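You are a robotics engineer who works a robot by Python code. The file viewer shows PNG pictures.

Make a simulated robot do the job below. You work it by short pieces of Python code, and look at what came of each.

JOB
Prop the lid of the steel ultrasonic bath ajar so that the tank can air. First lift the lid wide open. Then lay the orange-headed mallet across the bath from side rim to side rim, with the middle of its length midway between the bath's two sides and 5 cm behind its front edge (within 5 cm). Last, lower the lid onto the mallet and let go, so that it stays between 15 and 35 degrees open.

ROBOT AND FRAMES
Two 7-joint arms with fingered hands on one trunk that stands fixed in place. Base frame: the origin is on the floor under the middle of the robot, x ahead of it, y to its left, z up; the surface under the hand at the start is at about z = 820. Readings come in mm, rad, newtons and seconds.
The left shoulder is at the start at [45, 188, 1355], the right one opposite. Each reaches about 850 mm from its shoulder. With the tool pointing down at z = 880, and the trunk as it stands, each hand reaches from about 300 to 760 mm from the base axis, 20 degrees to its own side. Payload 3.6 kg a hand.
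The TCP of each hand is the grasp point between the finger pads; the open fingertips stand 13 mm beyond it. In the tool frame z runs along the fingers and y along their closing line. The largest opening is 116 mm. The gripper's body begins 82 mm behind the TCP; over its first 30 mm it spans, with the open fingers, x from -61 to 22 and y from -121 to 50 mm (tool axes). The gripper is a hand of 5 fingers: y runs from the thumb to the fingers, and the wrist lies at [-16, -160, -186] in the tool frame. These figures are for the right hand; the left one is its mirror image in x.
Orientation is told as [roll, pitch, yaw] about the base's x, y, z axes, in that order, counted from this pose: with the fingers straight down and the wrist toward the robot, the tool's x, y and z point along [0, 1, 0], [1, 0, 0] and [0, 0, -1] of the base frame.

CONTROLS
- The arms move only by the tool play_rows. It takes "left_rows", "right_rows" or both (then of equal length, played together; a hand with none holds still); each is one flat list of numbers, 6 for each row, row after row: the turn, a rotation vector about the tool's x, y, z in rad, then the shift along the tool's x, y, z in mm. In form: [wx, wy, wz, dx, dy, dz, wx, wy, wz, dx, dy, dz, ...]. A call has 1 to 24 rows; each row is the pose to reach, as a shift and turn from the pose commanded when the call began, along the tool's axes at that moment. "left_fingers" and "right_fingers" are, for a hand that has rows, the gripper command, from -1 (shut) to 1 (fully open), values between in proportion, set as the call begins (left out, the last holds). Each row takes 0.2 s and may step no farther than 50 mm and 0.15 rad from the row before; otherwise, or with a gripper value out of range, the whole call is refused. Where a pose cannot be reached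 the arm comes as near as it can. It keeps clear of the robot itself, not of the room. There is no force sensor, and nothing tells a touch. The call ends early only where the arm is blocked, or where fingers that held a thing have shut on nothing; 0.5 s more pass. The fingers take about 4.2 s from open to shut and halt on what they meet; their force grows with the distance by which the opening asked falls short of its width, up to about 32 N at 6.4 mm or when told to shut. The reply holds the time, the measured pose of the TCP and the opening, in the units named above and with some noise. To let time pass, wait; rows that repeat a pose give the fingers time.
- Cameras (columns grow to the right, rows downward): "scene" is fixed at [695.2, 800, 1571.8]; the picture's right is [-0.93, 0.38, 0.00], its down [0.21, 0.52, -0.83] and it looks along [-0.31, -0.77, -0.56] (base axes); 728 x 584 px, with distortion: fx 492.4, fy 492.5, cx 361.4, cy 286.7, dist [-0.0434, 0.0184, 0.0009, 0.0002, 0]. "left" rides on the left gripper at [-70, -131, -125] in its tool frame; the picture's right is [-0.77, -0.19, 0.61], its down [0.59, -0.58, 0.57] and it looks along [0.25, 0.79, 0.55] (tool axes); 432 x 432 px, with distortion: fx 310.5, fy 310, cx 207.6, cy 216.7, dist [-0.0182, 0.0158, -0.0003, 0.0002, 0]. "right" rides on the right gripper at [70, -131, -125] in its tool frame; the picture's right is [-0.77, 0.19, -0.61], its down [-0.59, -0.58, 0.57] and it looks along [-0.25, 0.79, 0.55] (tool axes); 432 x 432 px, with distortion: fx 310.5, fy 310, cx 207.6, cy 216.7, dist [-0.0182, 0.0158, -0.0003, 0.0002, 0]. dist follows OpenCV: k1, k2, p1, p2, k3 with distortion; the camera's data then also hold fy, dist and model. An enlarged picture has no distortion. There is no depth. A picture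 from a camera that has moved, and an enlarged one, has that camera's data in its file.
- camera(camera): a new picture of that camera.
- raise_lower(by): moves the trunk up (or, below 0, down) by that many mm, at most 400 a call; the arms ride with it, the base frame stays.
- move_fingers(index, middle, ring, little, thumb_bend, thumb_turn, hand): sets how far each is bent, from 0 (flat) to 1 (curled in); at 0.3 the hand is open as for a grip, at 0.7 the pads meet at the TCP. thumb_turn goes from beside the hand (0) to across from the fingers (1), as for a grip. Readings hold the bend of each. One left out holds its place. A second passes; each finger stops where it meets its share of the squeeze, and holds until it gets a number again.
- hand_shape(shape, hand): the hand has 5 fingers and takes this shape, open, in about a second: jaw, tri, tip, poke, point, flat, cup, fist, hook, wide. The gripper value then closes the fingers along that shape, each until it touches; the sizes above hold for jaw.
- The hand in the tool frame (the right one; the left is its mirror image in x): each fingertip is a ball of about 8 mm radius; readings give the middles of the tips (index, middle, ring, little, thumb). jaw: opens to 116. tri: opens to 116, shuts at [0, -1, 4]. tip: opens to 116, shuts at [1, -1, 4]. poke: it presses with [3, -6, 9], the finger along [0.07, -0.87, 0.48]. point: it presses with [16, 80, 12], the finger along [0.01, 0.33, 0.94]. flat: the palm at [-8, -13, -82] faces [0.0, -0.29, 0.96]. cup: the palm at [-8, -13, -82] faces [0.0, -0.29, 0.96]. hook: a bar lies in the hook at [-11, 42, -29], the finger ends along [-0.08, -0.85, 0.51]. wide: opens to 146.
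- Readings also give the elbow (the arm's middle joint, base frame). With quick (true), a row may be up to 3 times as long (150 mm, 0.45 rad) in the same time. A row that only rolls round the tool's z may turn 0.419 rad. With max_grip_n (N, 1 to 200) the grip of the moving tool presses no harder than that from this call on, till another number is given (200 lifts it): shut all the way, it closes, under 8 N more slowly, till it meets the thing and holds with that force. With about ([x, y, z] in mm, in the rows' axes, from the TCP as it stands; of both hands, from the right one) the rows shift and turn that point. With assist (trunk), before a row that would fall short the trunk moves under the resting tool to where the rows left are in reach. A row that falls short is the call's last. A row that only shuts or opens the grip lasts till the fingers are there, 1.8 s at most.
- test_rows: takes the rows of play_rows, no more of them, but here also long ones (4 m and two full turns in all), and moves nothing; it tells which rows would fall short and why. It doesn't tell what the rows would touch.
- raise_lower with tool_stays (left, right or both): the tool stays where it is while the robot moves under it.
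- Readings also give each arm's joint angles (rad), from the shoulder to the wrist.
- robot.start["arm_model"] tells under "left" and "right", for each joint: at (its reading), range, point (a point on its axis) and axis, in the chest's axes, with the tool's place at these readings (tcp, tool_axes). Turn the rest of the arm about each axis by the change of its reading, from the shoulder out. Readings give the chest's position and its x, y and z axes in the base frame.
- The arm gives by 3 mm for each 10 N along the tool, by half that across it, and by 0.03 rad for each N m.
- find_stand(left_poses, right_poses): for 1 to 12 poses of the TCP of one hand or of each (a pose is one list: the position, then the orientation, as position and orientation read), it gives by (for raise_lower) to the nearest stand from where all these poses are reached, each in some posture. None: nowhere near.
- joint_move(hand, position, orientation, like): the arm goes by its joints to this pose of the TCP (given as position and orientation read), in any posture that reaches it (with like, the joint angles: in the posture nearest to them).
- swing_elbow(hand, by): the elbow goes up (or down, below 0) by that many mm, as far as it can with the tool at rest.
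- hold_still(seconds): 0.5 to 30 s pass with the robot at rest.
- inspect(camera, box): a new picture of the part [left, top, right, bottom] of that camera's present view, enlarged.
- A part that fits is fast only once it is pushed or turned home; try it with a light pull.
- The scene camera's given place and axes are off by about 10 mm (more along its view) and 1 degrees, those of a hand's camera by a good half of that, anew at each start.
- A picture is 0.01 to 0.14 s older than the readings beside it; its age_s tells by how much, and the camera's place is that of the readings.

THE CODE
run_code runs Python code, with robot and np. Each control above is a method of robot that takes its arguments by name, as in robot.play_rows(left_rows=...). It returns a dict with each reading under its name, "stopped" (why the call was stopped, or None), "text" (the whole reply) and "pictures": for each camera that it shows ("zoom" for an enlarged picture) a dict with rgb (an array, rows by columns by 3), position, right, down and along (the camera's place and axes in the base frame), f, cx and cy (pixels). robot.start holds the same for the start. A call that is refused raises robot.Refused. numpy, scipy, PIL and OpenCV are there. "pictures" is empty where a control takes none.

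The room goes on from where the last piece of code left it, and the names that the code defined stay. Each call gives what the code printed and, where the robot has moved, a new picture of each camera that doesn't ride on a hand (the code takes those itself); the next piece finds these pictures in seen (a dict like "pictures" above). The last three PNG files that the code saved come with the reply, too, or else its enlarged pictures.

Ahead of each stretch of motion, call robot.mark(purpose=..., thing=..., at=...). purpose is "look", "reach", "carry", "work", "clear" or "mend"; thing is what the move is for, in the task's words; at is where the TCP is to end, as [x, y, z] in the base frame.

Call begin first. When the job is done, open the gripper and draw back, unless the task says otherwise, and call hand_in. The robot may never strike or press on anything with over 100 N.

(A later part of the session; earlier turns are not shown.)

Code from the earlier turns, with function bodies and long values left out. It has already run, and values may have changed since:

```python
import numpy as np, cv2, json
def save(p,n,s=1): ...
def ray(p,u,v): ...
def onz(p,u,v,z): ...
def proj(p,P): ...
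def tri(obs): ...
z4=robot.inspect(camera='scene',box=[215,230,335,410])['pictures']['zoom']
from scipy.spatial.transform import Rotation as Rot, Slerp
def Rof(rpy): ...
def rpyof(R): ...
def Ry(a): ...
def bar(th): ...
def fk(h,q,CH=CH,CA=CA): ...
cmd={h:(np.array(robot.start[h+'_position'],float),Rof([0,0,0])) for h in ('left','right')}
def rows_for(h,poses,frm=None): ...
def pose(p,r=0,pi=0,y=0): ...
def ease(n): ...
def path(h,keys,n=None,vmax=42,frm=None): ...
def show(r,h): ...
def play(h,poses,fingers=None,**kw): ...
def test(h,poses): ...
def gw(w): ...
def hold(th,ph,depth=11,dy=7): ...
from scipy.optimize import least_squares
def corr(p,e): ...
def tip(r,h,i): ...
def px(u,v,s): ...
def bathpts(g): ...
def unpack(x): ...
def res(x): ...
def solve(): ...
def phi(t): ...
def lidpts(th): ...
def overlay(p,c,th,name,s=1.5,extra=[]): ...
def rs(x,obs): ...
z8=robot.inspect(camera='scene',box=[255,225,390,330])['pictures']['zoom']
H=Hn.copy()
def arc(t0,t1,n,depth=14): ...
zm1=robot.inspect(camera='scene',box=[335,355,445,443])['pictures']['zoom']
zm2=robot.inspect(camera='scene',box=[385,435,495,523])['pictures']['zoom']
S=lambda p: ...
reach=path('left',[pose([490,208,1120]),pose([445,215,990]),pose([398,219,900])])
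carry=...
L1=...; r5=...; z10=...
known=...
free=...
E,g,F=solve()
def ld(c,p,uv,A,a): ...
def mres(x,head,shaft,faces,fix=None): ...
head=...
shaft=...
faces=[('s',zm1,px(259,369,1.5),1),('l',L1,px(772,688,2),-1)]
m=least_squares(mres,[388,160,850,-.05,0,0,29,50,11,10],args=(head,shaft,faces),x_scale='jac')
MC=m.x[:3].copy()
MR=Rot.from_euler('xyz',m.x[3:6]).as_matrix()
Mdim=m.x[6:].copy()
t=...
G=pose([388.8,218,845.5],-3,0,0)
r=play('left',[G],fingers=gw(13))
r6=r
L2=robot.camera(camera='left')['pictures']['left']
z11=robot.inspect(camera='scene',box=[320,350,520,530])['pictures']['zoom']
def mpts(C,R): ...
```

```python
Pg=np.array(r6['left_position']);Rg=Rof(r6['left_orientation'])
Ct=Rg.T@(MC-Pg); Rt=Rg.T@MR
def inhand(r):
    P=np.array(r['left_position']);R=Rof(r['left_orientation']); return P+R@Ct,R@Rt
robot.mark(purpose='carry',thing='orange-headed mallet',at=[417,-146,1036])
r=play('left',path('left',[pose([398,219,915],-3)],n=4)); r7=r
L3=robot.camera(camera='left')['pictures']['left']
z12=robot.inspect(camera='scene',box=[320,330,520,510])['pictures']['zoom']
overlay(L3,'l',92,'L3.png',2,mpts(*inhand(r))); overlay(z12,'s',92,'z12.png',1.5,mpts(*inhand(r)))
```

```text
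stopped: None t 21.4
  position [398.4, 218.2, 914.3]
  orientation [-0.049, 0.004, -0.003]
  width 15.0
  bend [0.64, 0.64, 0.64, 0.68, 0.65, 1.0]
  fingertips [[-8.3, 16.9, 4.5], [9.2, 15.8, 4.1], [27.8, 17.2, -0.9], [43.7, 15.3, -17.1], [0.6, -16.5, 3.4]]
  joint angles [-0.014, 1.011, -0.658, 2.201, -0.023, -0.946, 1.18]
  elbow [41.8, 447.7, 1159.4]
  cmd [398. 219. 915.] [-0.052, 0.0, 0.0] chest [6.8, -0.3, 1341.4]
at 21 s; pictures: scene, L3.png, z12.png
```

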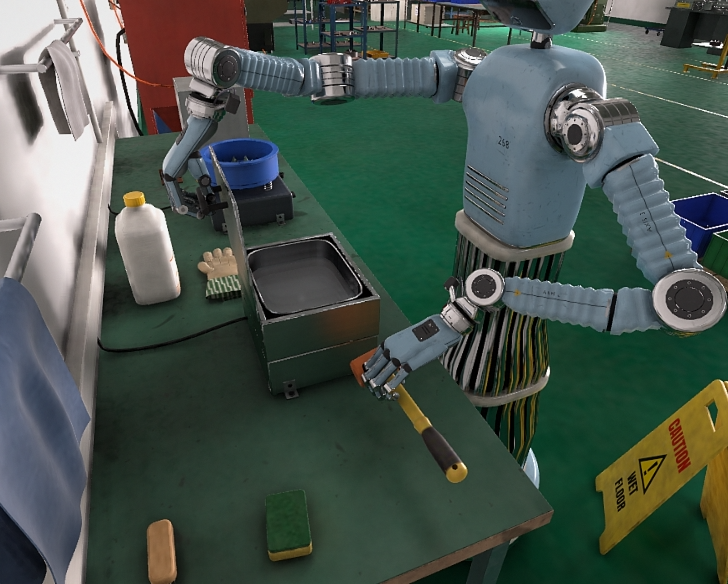

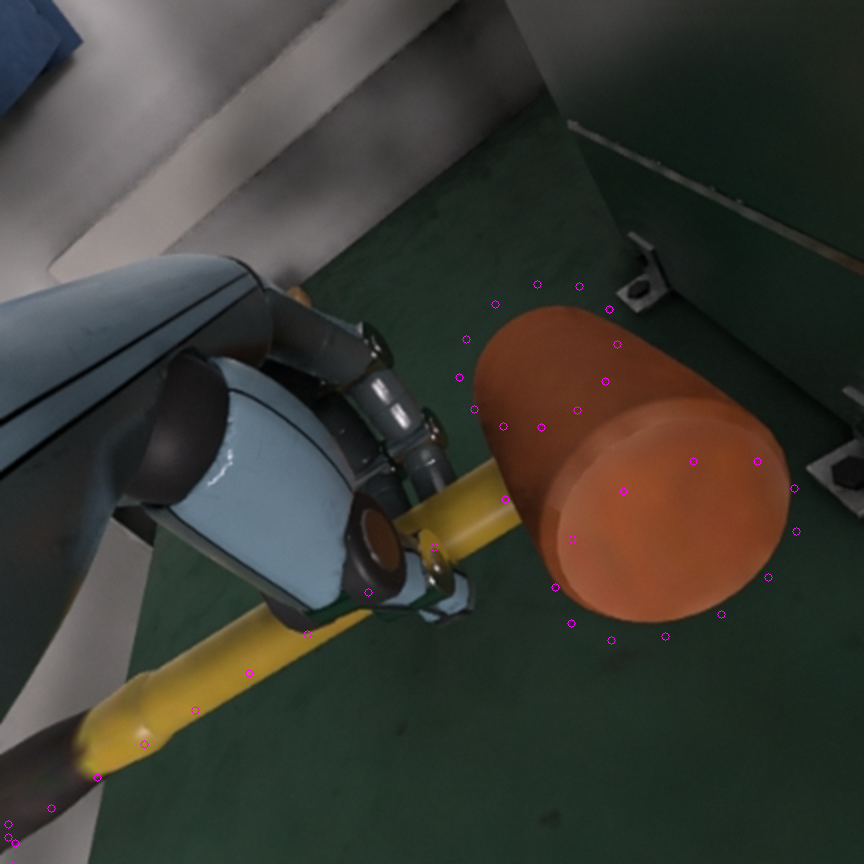

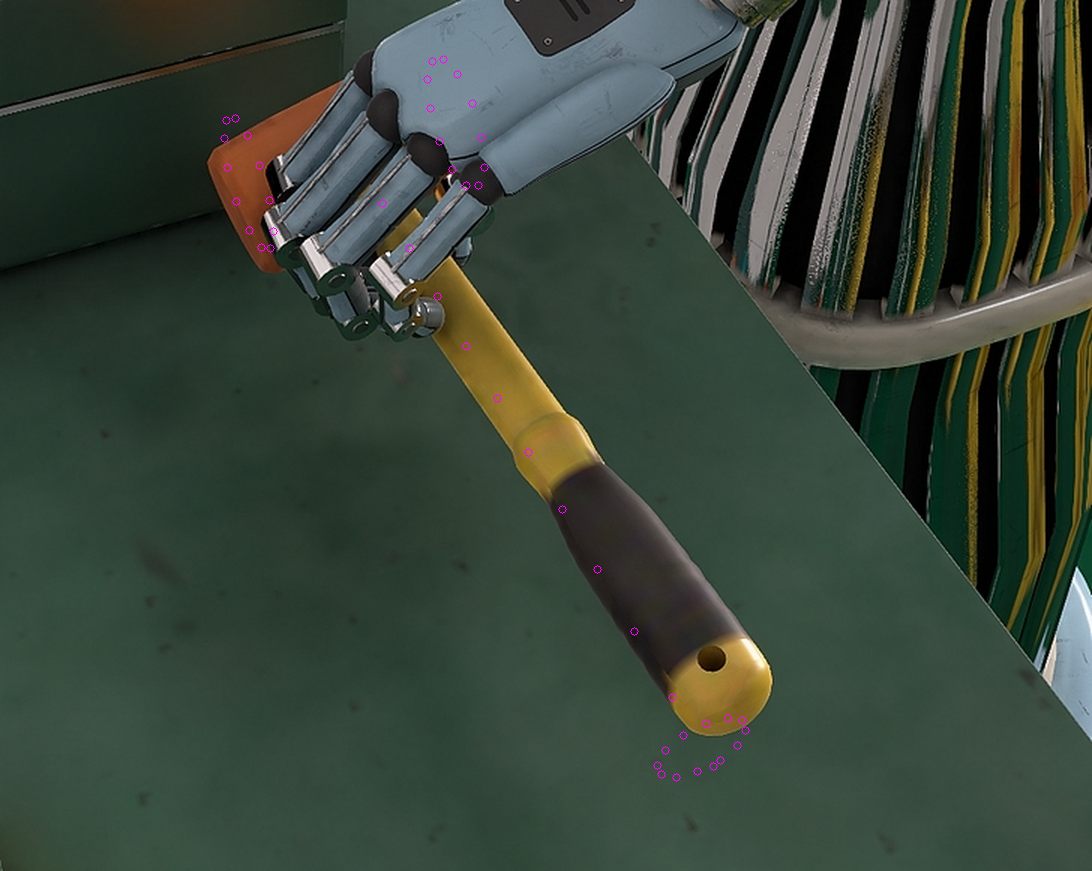

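```python
head=[('s',z12,px(*uv,1.5)) for uv in [(240,138),(330,88)]]+[('l',L3,px(*uv,2)) for uv in [(490,445),(532,555),(630,330),(720,388)]]
shaft=[('s',z12,px(*uv,1.5)) for uv in [(440,345),(510,447),(470,275),(563,409)]]+[('l',L3,px(*uv,2)) for uv in [(494,462),(262,604),(152,670),(519,525),(340,628),(172,733)]]
faces=[('l',L3,px(673,522,2),-1)]
def fitm(head,shaft,faces,pts,x0):
    def f(x):
        out=list(mres(x,head,shaft,faces,Mdim)); R=Rot.from_euler('xyz',x[3:6]).as_matrix()
        for c,p,uv,loc in pts:
            o,d=ray(corr(p,E[c]),*uv); out+=list(np.cross(x[:3]+R@loc-o,d))
        return np.array(out)
    m=least_squares(f,x0,x_scale='jac'); print(m.x[:3],np.degrees(m.x[3:6]),'res',np.abs(m.fun).max())
    return m.x[:3],Rot.from_euler('xyz',m.x[3:6]).as_matrix()
hole=MR.T@(onz(S(zm2),*px(665,662,1.5),837.1+12)-MC); print('hole',hole)
C3,Rm3=fitm(head,shaft,faces,[('s',z12,px(711,658,1.5),hole)],[398,160,910,0,0.2,0])
P=np.array(r7['left_position']);R=Rof(r7['left_orientation']); Ct=R.T@(C3-P); Rt=R.T@Rm3
print([Ct+Rt[:,1]*t for t in (0,50,58,68,86,102)])
rr=robot.camera(camera='left'); L3b=rr['pictures']['left']; print(rr['text'])
overlay(L3b,'l',92,'L3b.png',2,mpts(C3,Rm3))
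```

```text
hole [ -0.1 279.   12.2]
[400.6 159.2 914.5] [ 3.7 17.1  2.5] res 2.47740579021443
[array([-58.9,   2.4,   2.7]), array([-9.2,  1. , -2.9]), array([-1.3,  0.8, -3.8]), array([ 8.7,  0.5, -4.9]), array([26.5,  0. , -6.9]), array([42.4, -0.4, -8.7])]
taken
at 21 s; pictures: L3b.png
```

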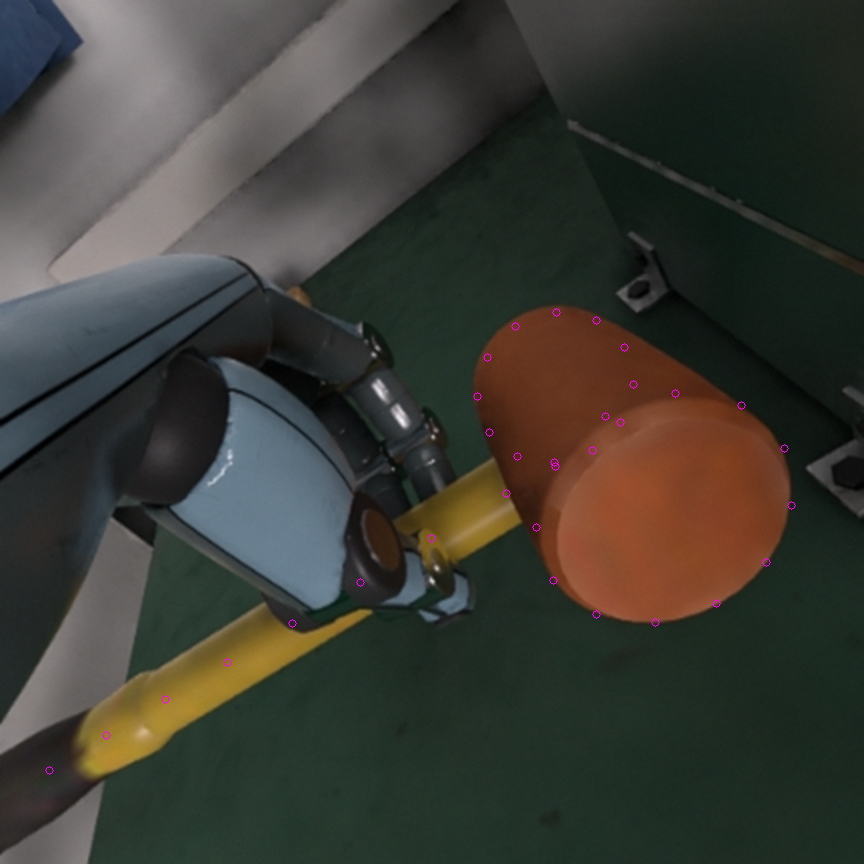

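```python
def handfor(C,e):
    Rm=Rot.from_euler('xyz',e,degrees=True).as_matrix(); R=Rm@Rt.T; return (np.array(C,float)-R@Ct,R)
for ph in (0,5,10):
    T=handfor([417,-204,1039.5],[-2.4,ph,0]); T1=handfor([419,-204,1062],[-2.4,ph,0])
    print(T[0],np.degrees(rpyof(T[1])))
    ps=path('left',[pose([445,216,1020],-5),pose([478,165,1092],-7,-1),pose([472,40,1103],-8,-4),pose([440,-90,1088],-9,-11+ph*.6,-2),T1],n=22)
    test('left',ps+[T])
```

```text
[ 417.4 -145.4 1033.1] [ -8.4 -17.   -0.9]
every row is in reach
left fingertips at the last pose, as now bent (base frame): [[434.0, -155.0, 1035.0], [434.0, -137.0, 1033.0], [435.0, -118.0, 1035.0], [429.0, -99.0, 1048.0], [403.0, -145.0, 1026.0]]
[ 416.8 -145.4 1033.1] [ -8.5 -12.   -0.9]
every row is in reach
left fingertips at the last pose, as now bent (base frame): [[434.0, -155.0, 1033.0], [433.0, -137.0, 1031.0], [434.0, -118.0, 1034.0], [430.0, -99.0, 1046.0], [401.0, -145.0, 1027.0]]
[ 416.3 -145.4 1033.1] [-8.6 -7.  -0.8]
every row is in reach
left fingertips at the last pose, as now bent (base frame): [[433.0, -155.0, 1032.0], [433.0, -137.0, 1030.0], [434.0, -118.0, 1032.0], [430.0, -99.0, 1045.0], [400.0, -145.0, 1028.0]]
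at 21 s; pictures: scene
```

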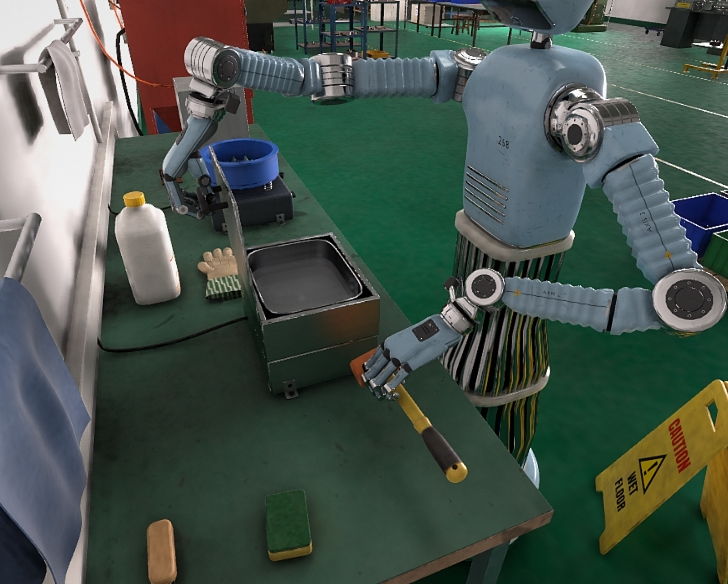

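```python
T1=handfor([419,-204,1064],[-2.4,0,0])
ps=path('left',[pose([445,218,1020],-5),pose([478,170,1095],-7,-1),pose([472,40,1106],-8,-4),pose([440,-90,1090],-9,-11,-2),T1],n=22)
lo=np.array([367,-218,820]);hi=np.array([605,80,1011])
cl=[min(np.linalg.norm(np.maximum(0,np.maximum(lo-X,X-hi))) for X in mpts(P+R@Ct,R@Rt)) for P,R in ps]
print(np.array(cl))
t=robot.test_rows(left_rows=rows_for('left',ps))['text']; print(t)
if min(cl)>18 and t.startswith('every'):
    r=play('left',ps); r8=r
    L4=robot.camera(camera='left')['pictures']['left']
    z13=robot.inspect(camera='scene',box=[255,190,425,335])['pictures']['zoom']
    overlay(L4,'l',92,'L4.png',2,mpts(*inhand(r))); overlay(z13,'s',92,'z13.png',1.5,mpts(*inhand(r)))
    show(r,'right')
```

```text
[51.7 52.2 53.4 54.8 55.2 53.8 50.4 48.7 53.7 60.1 65.2 65.1 63.5 63.7
 63.3 60.6 54.9 46.9 38.5 31.6 27.1 25.5]
every row is in reach
left fingertips at the last pose, as now bent (base frame): [[436.0, -155.0, 1059.0], [436.0, -137.0, 1057.0], [437.0, -118.0, 1060.0], [431.0, -99.0, 1072.0], [405.0, -145.0, 1050.0]]
stopped: None t 26.8
  position [419.4, -145.0, 1059.7]
  orientation [-0.15, -0.294, -0.02]
  width 14.3
  bend [0.65, 0.65, 0.65, 0.69, 0.65, 1.0]
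  fingertips [[-9.5, 15.0, 4.7], [10.2, 15.3, 5.9], [28.4, 15.1, 0.2], [44.2, 13.1, -17.4], [0.0, -19.7, 4.6]]
  joint angles [0.806, 0.152, -1.318, 2.002, -0.361, -1.787, 1.51]
  elbow [260.0, 182.7, 1120.5]
  cmd [ 419.4 -145.4 1057.6] [-0.147, -0.297, -0.015] chest [7.1, -0.8, 1340.9]
stopped: None t 26.8
  position [651.4, -62.3, 1193.1]
  orientation [0.009, 0.524, 0.003]
  width 0.0
  bend [0.72, 0.72, 0.73, 0.68, 0.7, 1.0]
  fingertips [[8.3, -0.7, 3.2], [-10.6, 0.8, 2.1], [-28.2, -0.8, -0.4], [-44.7, 15.3, -17.1], [-0.8, -4.9, 2.3]]
  joint angles [1.522, 0.466, -0.866, 0.815, 1.107, -1.58, 0.576]
  elbow [360.6, -213.7, 1366.2]
  cmd [ 651.5  -61.8 1195. ] [0.0, 0.523, 0.0] chest [7.1, -0.8, 1340.9]
at 27 s; pictures: scene, L4.png, z13.png
```

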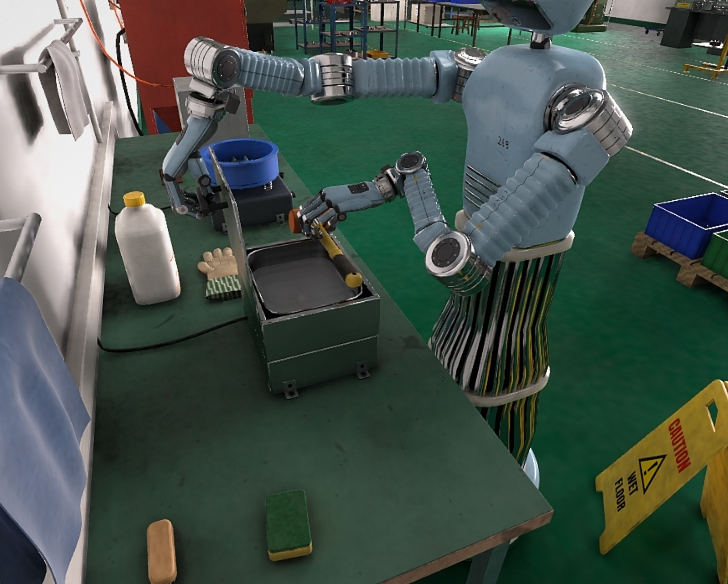

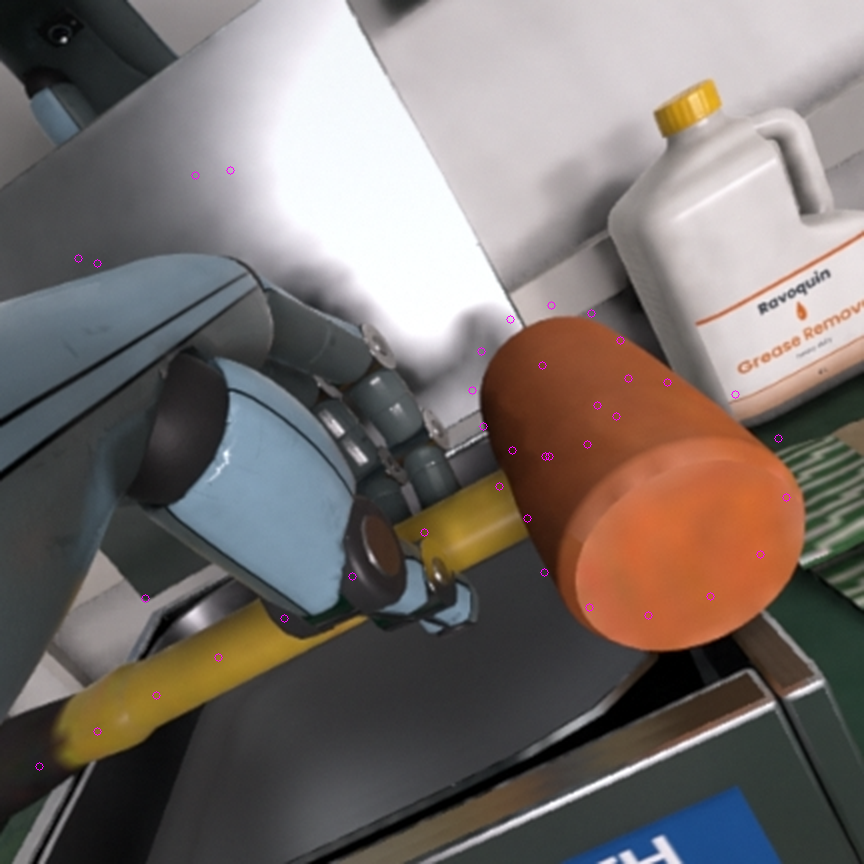

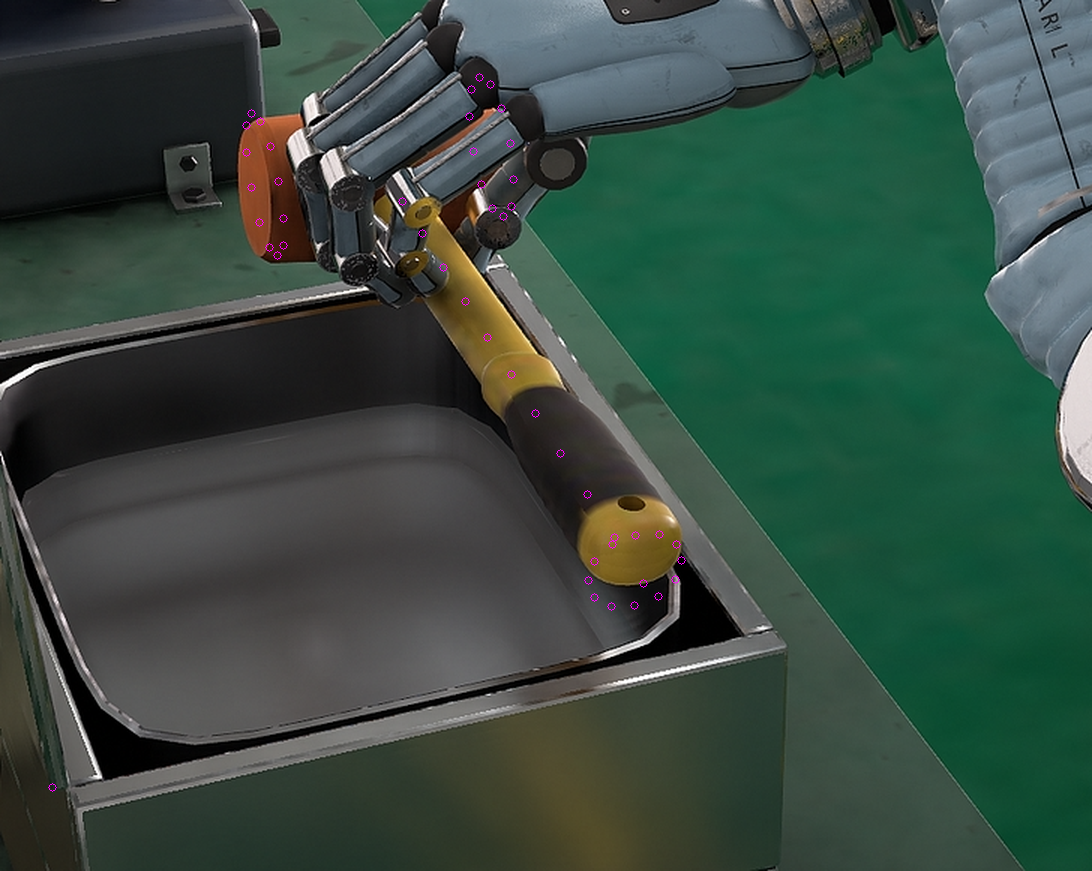

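```python
head=[('s',z13,px(*uv,1.5)) for uv in [(295,114),(300,262)]]+[('l',L4,px(*uv,2)) for uv in [(497,462),(550,592),(640,343),(740,425)]]
shaft=[('s',z13,px(*uv,1.5)) for uv in [(432,315),(480,382),(452,240),(534,351)]]+[('l',L4,px(*uv,2)) for uv in [(499,470),(260,600),(142,662),(526,538),(340,631),(162,726)]]
faces=[('l',L4,px(690,560,2),-1),('s',z13,px(253,191,1.5),1)]
C4,Rm4=fitm(head,shaft,faces,[('s',z13,px(631,503,1.5),hole)],[419,-204,1064,0,0,0])
print('end',C4+Rm4[:,1]*292)
Lc=corr(L4,E['l'])
print('rim from left cam',[onz(Lc,*px(u,v,2),1011) for u,v in [(822,680),(783,700),(730,636),(764,613),(752,671)]])
print('rim from scene',[onz(S(z13),*px(u,v,1.5),1011) for u,v in [(785,647),(742,636),(82,808),(103,779),(497,254)]])
print(tri([(Lc,*px(822,680,2)),(S(z8),*px(620,70,1.5))]))
L4b=robot.camera(camera='left')['pictures']['left']
z14=robot.inspect(camera='scene',box=[275,195,400,310])['pictures']['zoom']
rim=[np.array([x,y,1011.]) for x in (367,379,400,420,440,460) for y in (-217.2,-205,68,80.2)]
overlay(L4b,'l',92,'L4b.png',2,mpts(C4,Rm4)+rim); overlay(z14,'s',92,'z14.png',1.5,mpts(C4,Rm4)+rim)
print(L4b['position'],L4['position'])
```

```text
[ 419.5 -204.3 1057.5] [ 1.1 -7.2 -0.4] res 1.8102283594215596
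end [ 420.7   87.7 1063. ]
rim from left cam [array([ 364.6, -216.7, 1011. ]), array([ 364.2, -207.1, 1011. ]), array([ 386.4, -206.7, 1011. ]), array([ 388.2, -217.2, 1011. ]), array([ 374.3, -205.6, 1011. ])]
rim from scene [array([ 367.4,   80.6, 1011. ]), array([ 378.2,   69.6, 1011. ]), array([ 603.2,   81.3, 1011. ]), array([ 594. ,   69.3, 1011. ]), array([ 366.9, -217.4, 1011. ])]
(array([ 366.5, -217.5, 1009.8]), [np.float64(0.9884651738370225), np.float64(0.9884651738372349)])
[ 255.1 -191.9 1147.4] [ 255.1 -191.9 1147.4]
at 27 s; pictures: L4b.png, z14.png
```

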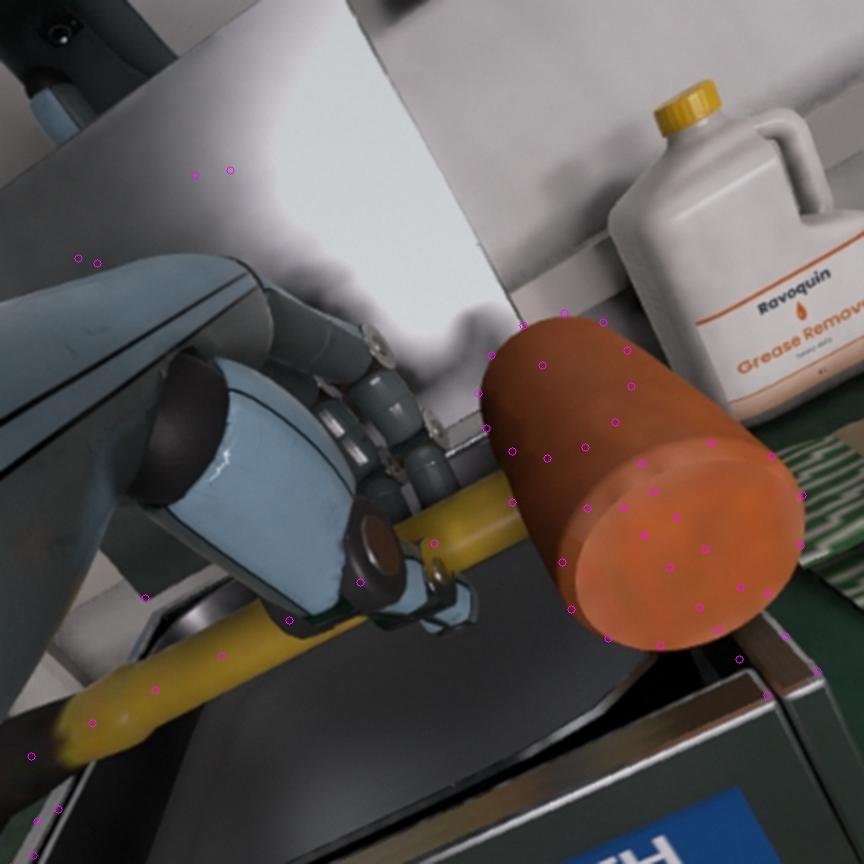

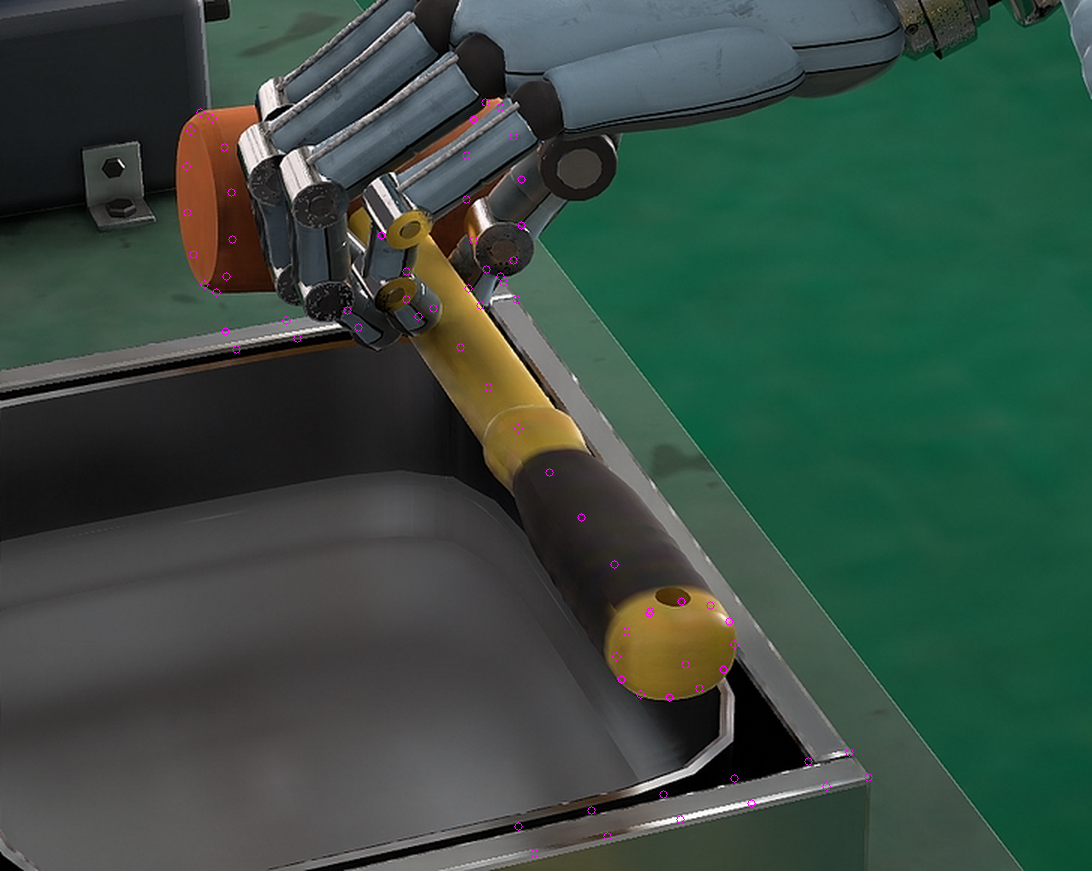

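```python
P=np.array(r8['left_position']);R=Rof(r8['left_orientation']); Ct=R.T@(C4-P); Rt=R.T@Rm4
T=handfor([418,-206,1037.5],[-2.7,0,0]); print(T[0],np.degrees(rpyof(T[1])))
r=play('left',path('left',[T],n=6)); r9=r
print(inhand(r)[0])
L5=robot.camera(camera='left')['pictures']['left']
z15=robot.inspect(camera='scene',box=[275,205,400,320])['pictures']['zoom']
overlay(L5,'l',92,'L5.png',2,mpts(*inhand(r))); overlay(z15,'s',92,'z15.png',1.5,mpts(*inhand(r)))
```

```text
[ 417.8 -146.7 1035.8] [-12.5  -9.7  -0.1]
stopped: None t 28.4
  position [417.9, -145.6, 1034.9]
  orientation [-0.219, -0.166, -0.003]
  width 14.4
  bend [0.65, 0.65, 0.65, 0.69, 0.65, 1.0]
  fingertips [[-9.5, 15.0, 4.7], [10.2, 15.3, 5.9], [28.4, 15.1, 0.2], [44.2, 13.1, -17.4], [0.0, -19.7, 4.6]]
  joint angles [0.745, 0.168, -1.246, 1.997, -0.262, -1.712, 1.529]
  elbow [248.9, 194.1, 1114.6]
  cmd [ 417.8 -146.7 1035.8] [-0.219, -0.169, -0.002] chest [7.1, -0.8, 1340.9]
[ 418.  -204.9 1036.6]
at 28 s; pictures: scene, L5.png, z15.png
```

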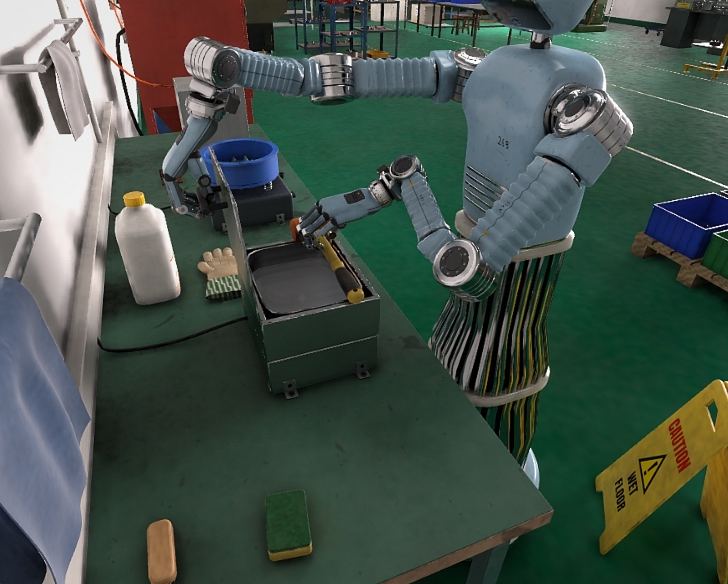

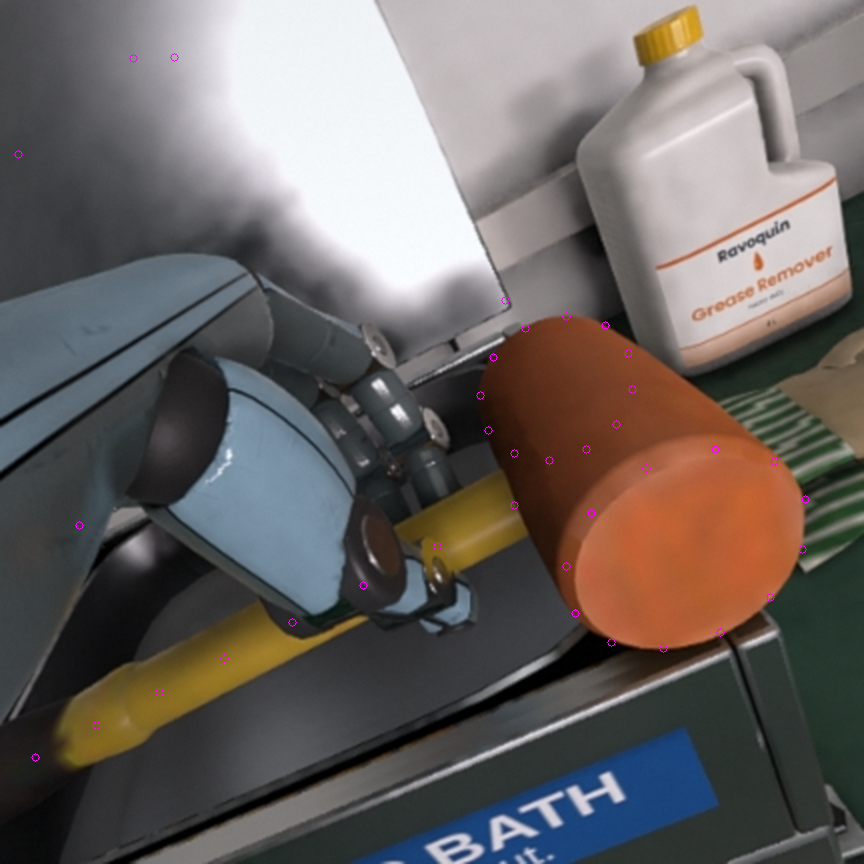

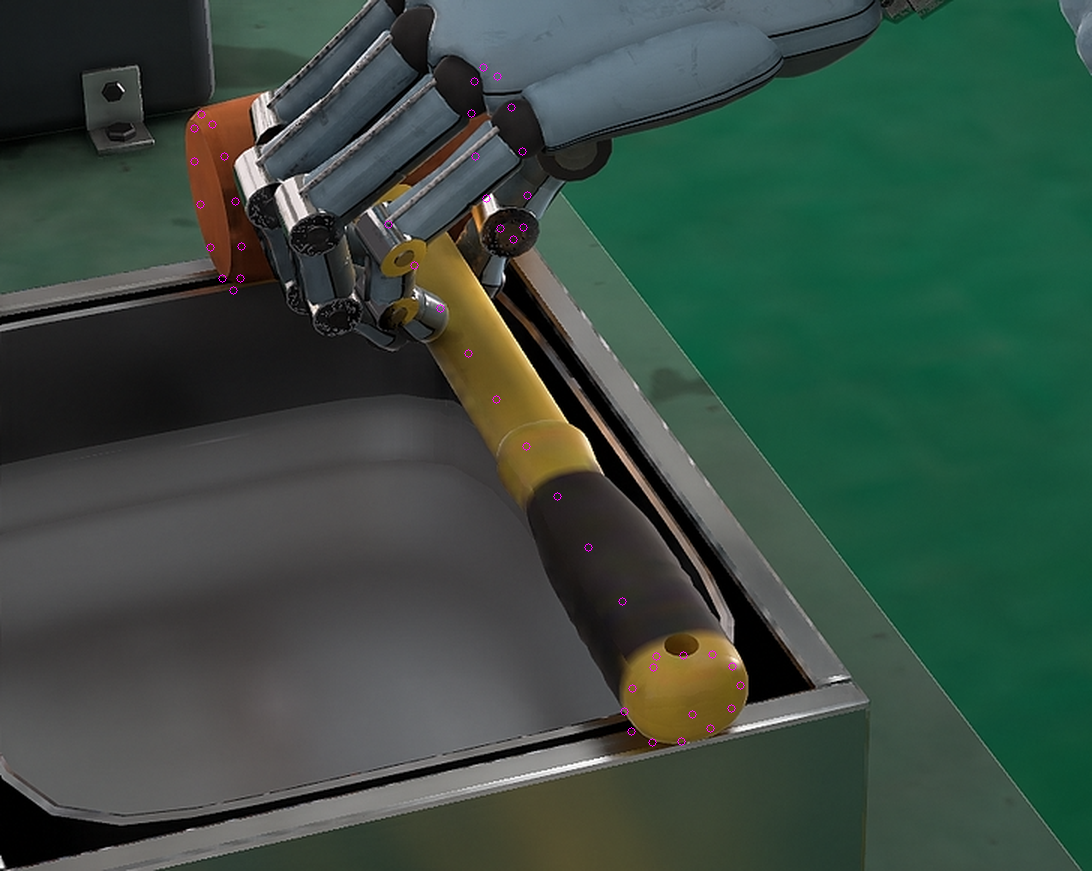

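```python
print('end silhouette on rim plane',onz(S(z15),*px(690,742,1.5),1010.5))
robot.mark(purpose='clear',thing='orange-headed mallet',at=[385,240,1095])
r=play('left',[cmd['left']],fingers=gw(48)); r10=r
L6=robot.camera(camera='left')['pictures']['left']
z16=robot.inspect(camera='scene',box=[275,205,400,320])['pictures']['zoom']
overlay(L6,'l',92,'L6.png',2,mpts(*inhand(r9))); overlay(z16,'s',92,'z16.png',1.5,mpts(*inhand(r9)))
away=path('left',[pose([413,-138,1075],-11,-8),pose([415,-70,1110],-6,-2),pose([410,80,1115],0,10),pose([385,240,1095],0,15)],n=16)
test('left',away); print(np.array([p for p,_ in away]))
```

```text
end silhouette on rim plane [ 417.    80.1 1010.5]
stopped: None t 29.8
  position [417.1, -146.3, 1035.5]
  orientation [-0.223, -0.165, -0.001]
  width 50.0
  bend [0.54, 0.53, 0.54, 0.54, 0.52, 1.0]
  fingertips [[-9.4, 31.4, 3.9], [11.3, 32.6, 5.2], [28.1, 31.4, 0.0], [43.6, 35.1, -16.0], [-0.3, -33.4, 5.5]]
  joint angles [0.745, 0.169, -1.246, 1.998, -0.264, -1.712, 1.531]
  elbow [249.7, 191.2, 1115.9]
  cmd [ 417.8 -146.7 1035.8] [-0.219, -0.169, -0.002] chest [6.9, -0.7, 1340.9]
every row is in reach
left fingertips at the last pose, as now bent (base frame): [[415.0, 231.0, 1083.0], [415.0, 250.0, 1082.0], [416.0, 268.0, 1087.0], [423.0, 284.0, 1102.0], [352.0, 240.0, 1099.0]]
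[[ 417.1 -146.2 1040.9]
 [ 415.2 -144.5 1054.9]
 [ 413.  -138.3 1074.4]
 [ 412.6 -120.2 1092.7]
 [ 414.1  -88.4 1105.7]
 [ 415.7  -49.6 1113.6]
 [ 415.8   -9.9 1117.6]
 [ 414.3   29.7 1118.1]
 [ 411.2   68.5 1116. ]
 [ 406.8  106.3 1112.5]
 [ 401.8  141.8 1108.4]
 [ 396.6  173.8 1104.3]
 [ 392.   200.8 1100.6]
 [ 388.3  221.8 1097.6]
 [ 385.9  235.2 1095.7]
 [ 385.   240.  1095. ]]
at 30 s; pictures: scene, L6.png, z16.png
```

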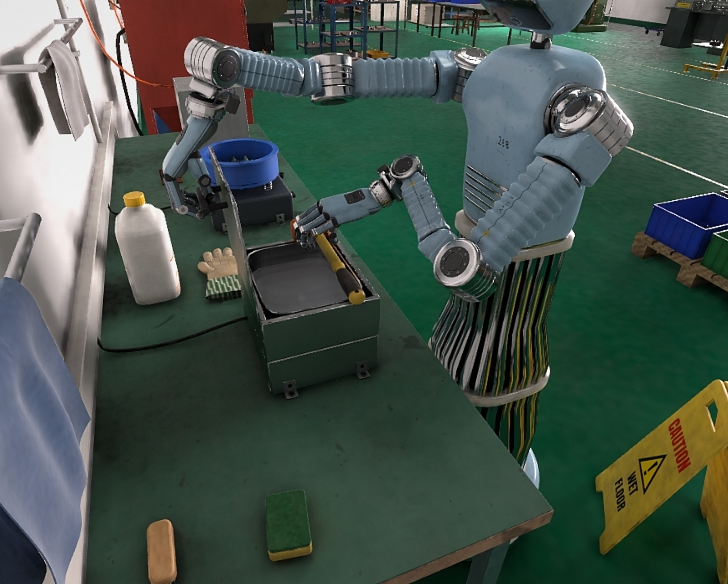

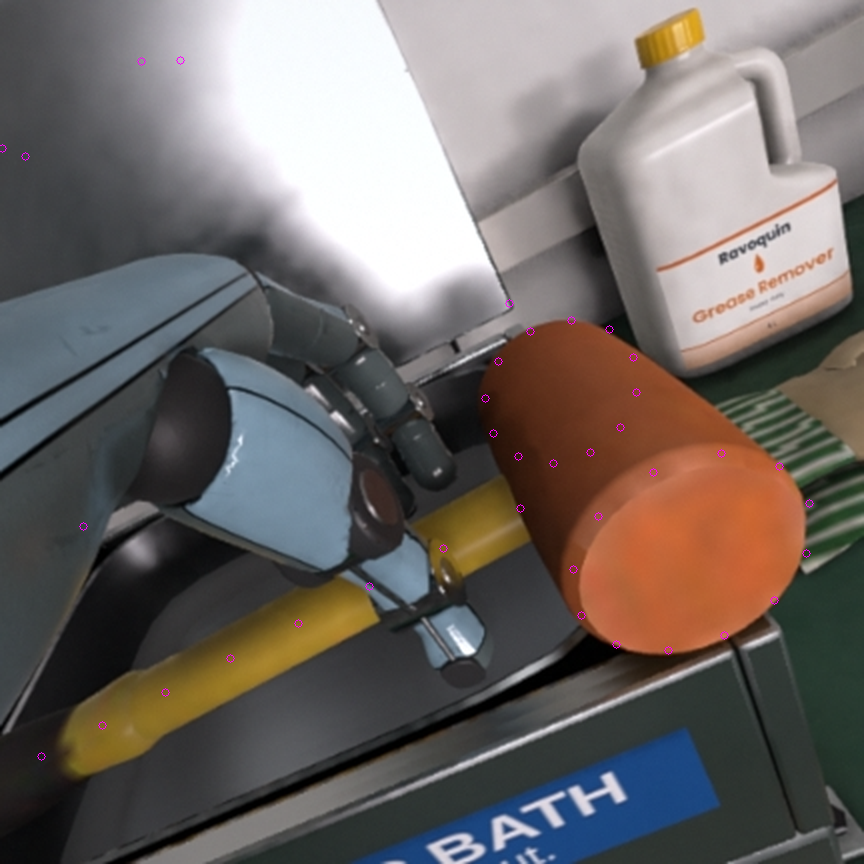

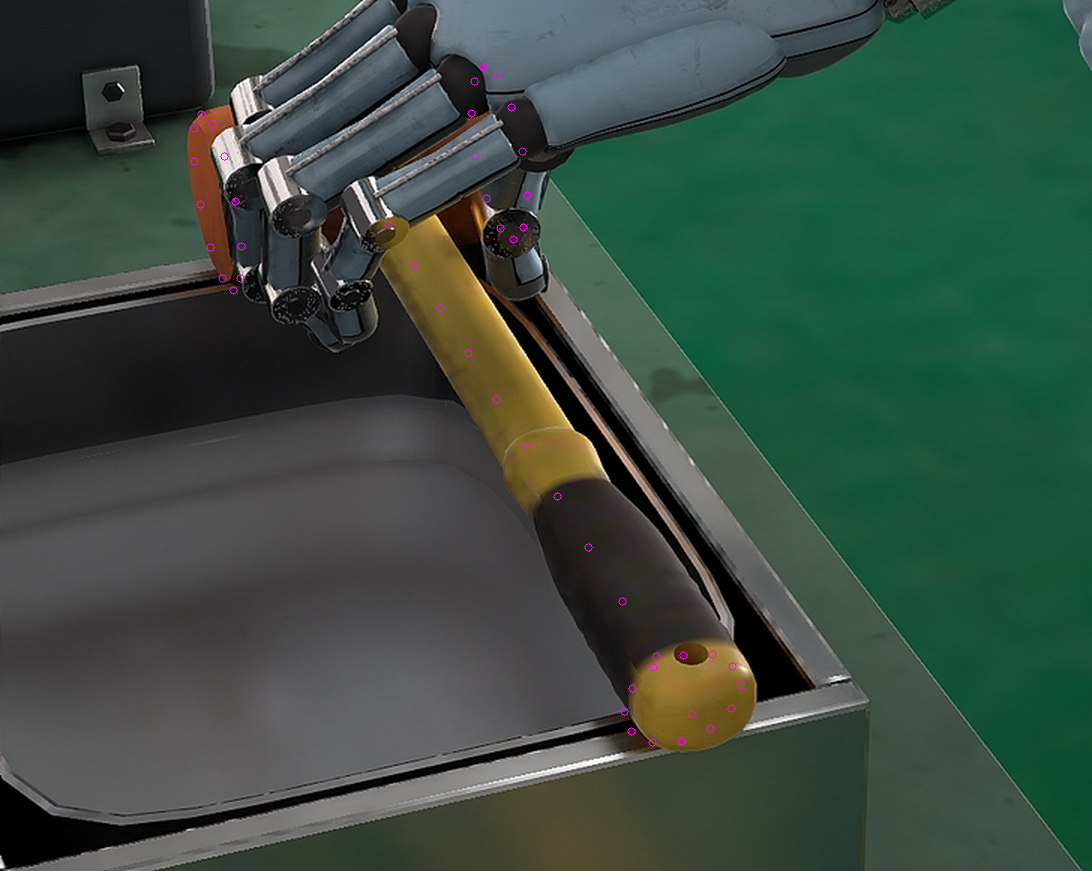

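```python
r=play('left',away,fingers=1); r11=r
z17=robot.inspect(camera='scene',box=[275,205,400,320])['pictures']['zoom']; save(z17,'z17.png',1.5)
show(r,'right')
```

```text
stopped: None t 33.3
  position [387.0, 242.0, 1093.8]
  orientation [-0.001, 0.257, 0.0]
  width 115.9
  bend [0.3, 0.3, 0.3, 0.31, 0.3, 0.98]
  fingertips [[-8.6, 66.2, 5.3], [9.5, 66.6, 4.9], [27.7, 66.6, -0.5], [44.4, 64.8, -19.6], [0.5, -66.8, 3.7]]
  joint angles [0.323, 1.368, -0.325, 2.463, 0.932, -1.395, 1.051]
  elbow [111.2, 490.0, 1285.8]
  cmd [ 385.  240. 1095.] [0.0, 0.262, 0.0] chest [6.8, -0.5, 1341.0]
stopped: None t 33.3
  position [651.3, -62.2, 1193.2]
  orientation [0.009, 0.524, 0.003]
  width 0.0
  bend [0.72, 0.72, 0.73, 0.67, 0.7, 1.0]
  fingertips [[8.3, -0.7, 3.2], [-10.6, 0.8, 2.1], [-28.2, -0.8, -0.4], [-43.8, 15.9, -17.0], [-0.8, -4.9, 2.3]]
  joint angles [1.522, 0.466, -0.866, 0.813, 1.107, -1.578, 0.574]
  elbow [360.6, -213.7, 1366.2]
  cmd [ 651.5  -61.8 1195. ] [0.0, 0.523, 0.0] chest [6.8, -0.5, 1341.0]
at 33 s; pictures: scene, z17.png
```

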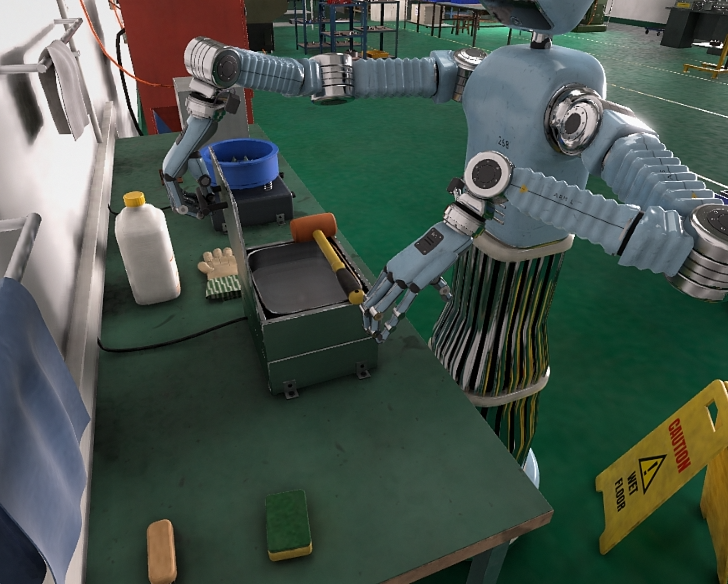

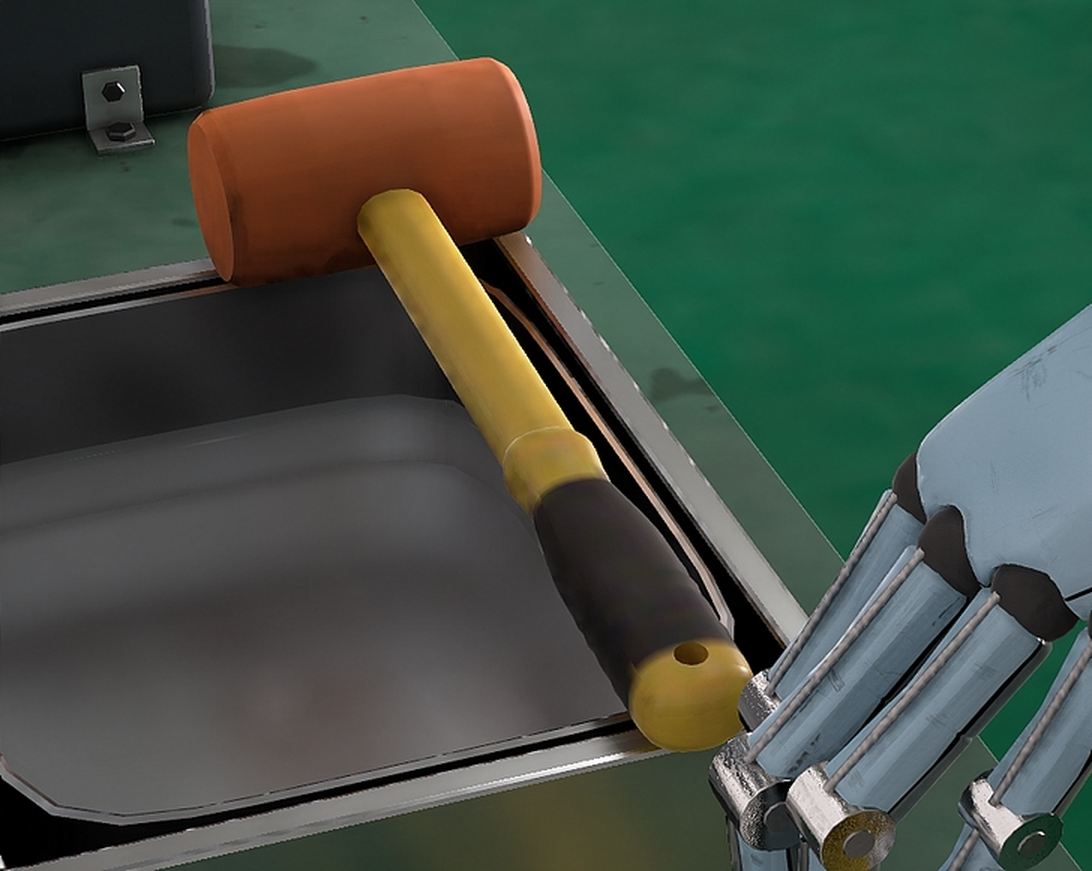

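```python
head=[('s',z17,px(*uv,1.5)) for uv in [(260,96),(350,76),(450,61),(300,279),(360,268),(480,241)]]+[('l',L6,px(*uv,2)) for uv in [(497,462),(552,592),(640,345),(740,426)]]
shaft=[('s',z17,px(*uv,1.5)) for uv in [(378,265),(503,468),(458,245),(571,427)]]+[('l',L6,px(*uv,2)) for uv in [(500,474),(298,587),(145,669),(529,542),(378,622),(165,733)]]
faces=[('l',L6,px(692,564,2),-1),('s',z17,px(211,198,1.5),1)]
C6,Rm6=fitm(head,shaft,faces,[('s',z17,px(691,653,1.5),hole)],[419,-204,1040,0,0,0])
print('middle',C6+Rm6[:,1]*(292-28.5)/2,'end',C6+Rm6[:,1]*292)
e=C6+np.array([46,0,27.5]); thc=np.degrees(np.arctan2(e[2]-H[2],H[0]-e[0])+2.5/155); print('contact angle',thc)
n=20; t=np.arange(1,n+1)/n
s_=6*t**2-8*t**3+3*t**4
ps=[hold(a,phi(a),13) for a in 92+(thc-92)*s_]
tt=robot.test_rows(right_rows=rows_for('right',ps))['text']; print(tt)
if tt.startswith('every') and 17<thc<24:
    robot.mark(purpose='work',thing='lid of the ultrasonic bath (lower it onto the mallet)',at=[float(x) for x in ps[-1][0]])
    r=play('right',ps); r12=r
    R5=robot.camera(camera='right')['pictures']['right']
    z18=robot.inspect(camera='scene',box=[220,165,420,335])['pictures']['zoom']
    overlay(z18,'s',thc,'z18.png',1.5,mpts(C6,Rm6)); overlay(R5,'r',thc,'R5.png',2,mpts(C6,Rm6))
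```

```text
[ 416.5 -203.4 1039.5] [-3.5  1.1  0.2] res 1.516454862968141
middle [ 415.8  -71.9 1031.5] end [ 415.    88.1 1021.7]
contact angle 20.105656880824114
every row is in reach
right fingertips at the last pose, as now bent (base frame): [[439.0, -54.0, 1107.0], [440.0, -72.0, 1107.0], [439.0, -90.0, 1111.0], [458.0, -106.0, 1122.0], [435.0, -63.0, 1109.0]]
stopped: None t 37.4
  position [440.3, -61.7, 1112.8]
  orientation [0.002, 0.235, 0.004]
  width 0.0
  bend [0.72, 0.72, 0.73, 0.68, 0.71, 1.0]
  fingertips [[8.3, -0.7, 3.2], [-10.6, 0.8, 2.1], [-28.2, -1.9, -1.8], [-44.0, 14.5, -16.8], [-0.8, -4.9, 2.3]]
  joint angles [1.056, 0.841, -0.949, 2.278, 0.794, -1.745, 1.426]
  elbow [295.4, -359.5, 1270.8]
  cmd [ 439.8  -61.8 1109.8] [0.0, 0.23, 0.0] chest [6.3, 0.2, 1340.9]
at 37 s; pictures: scene, z18.png, R5.png
```

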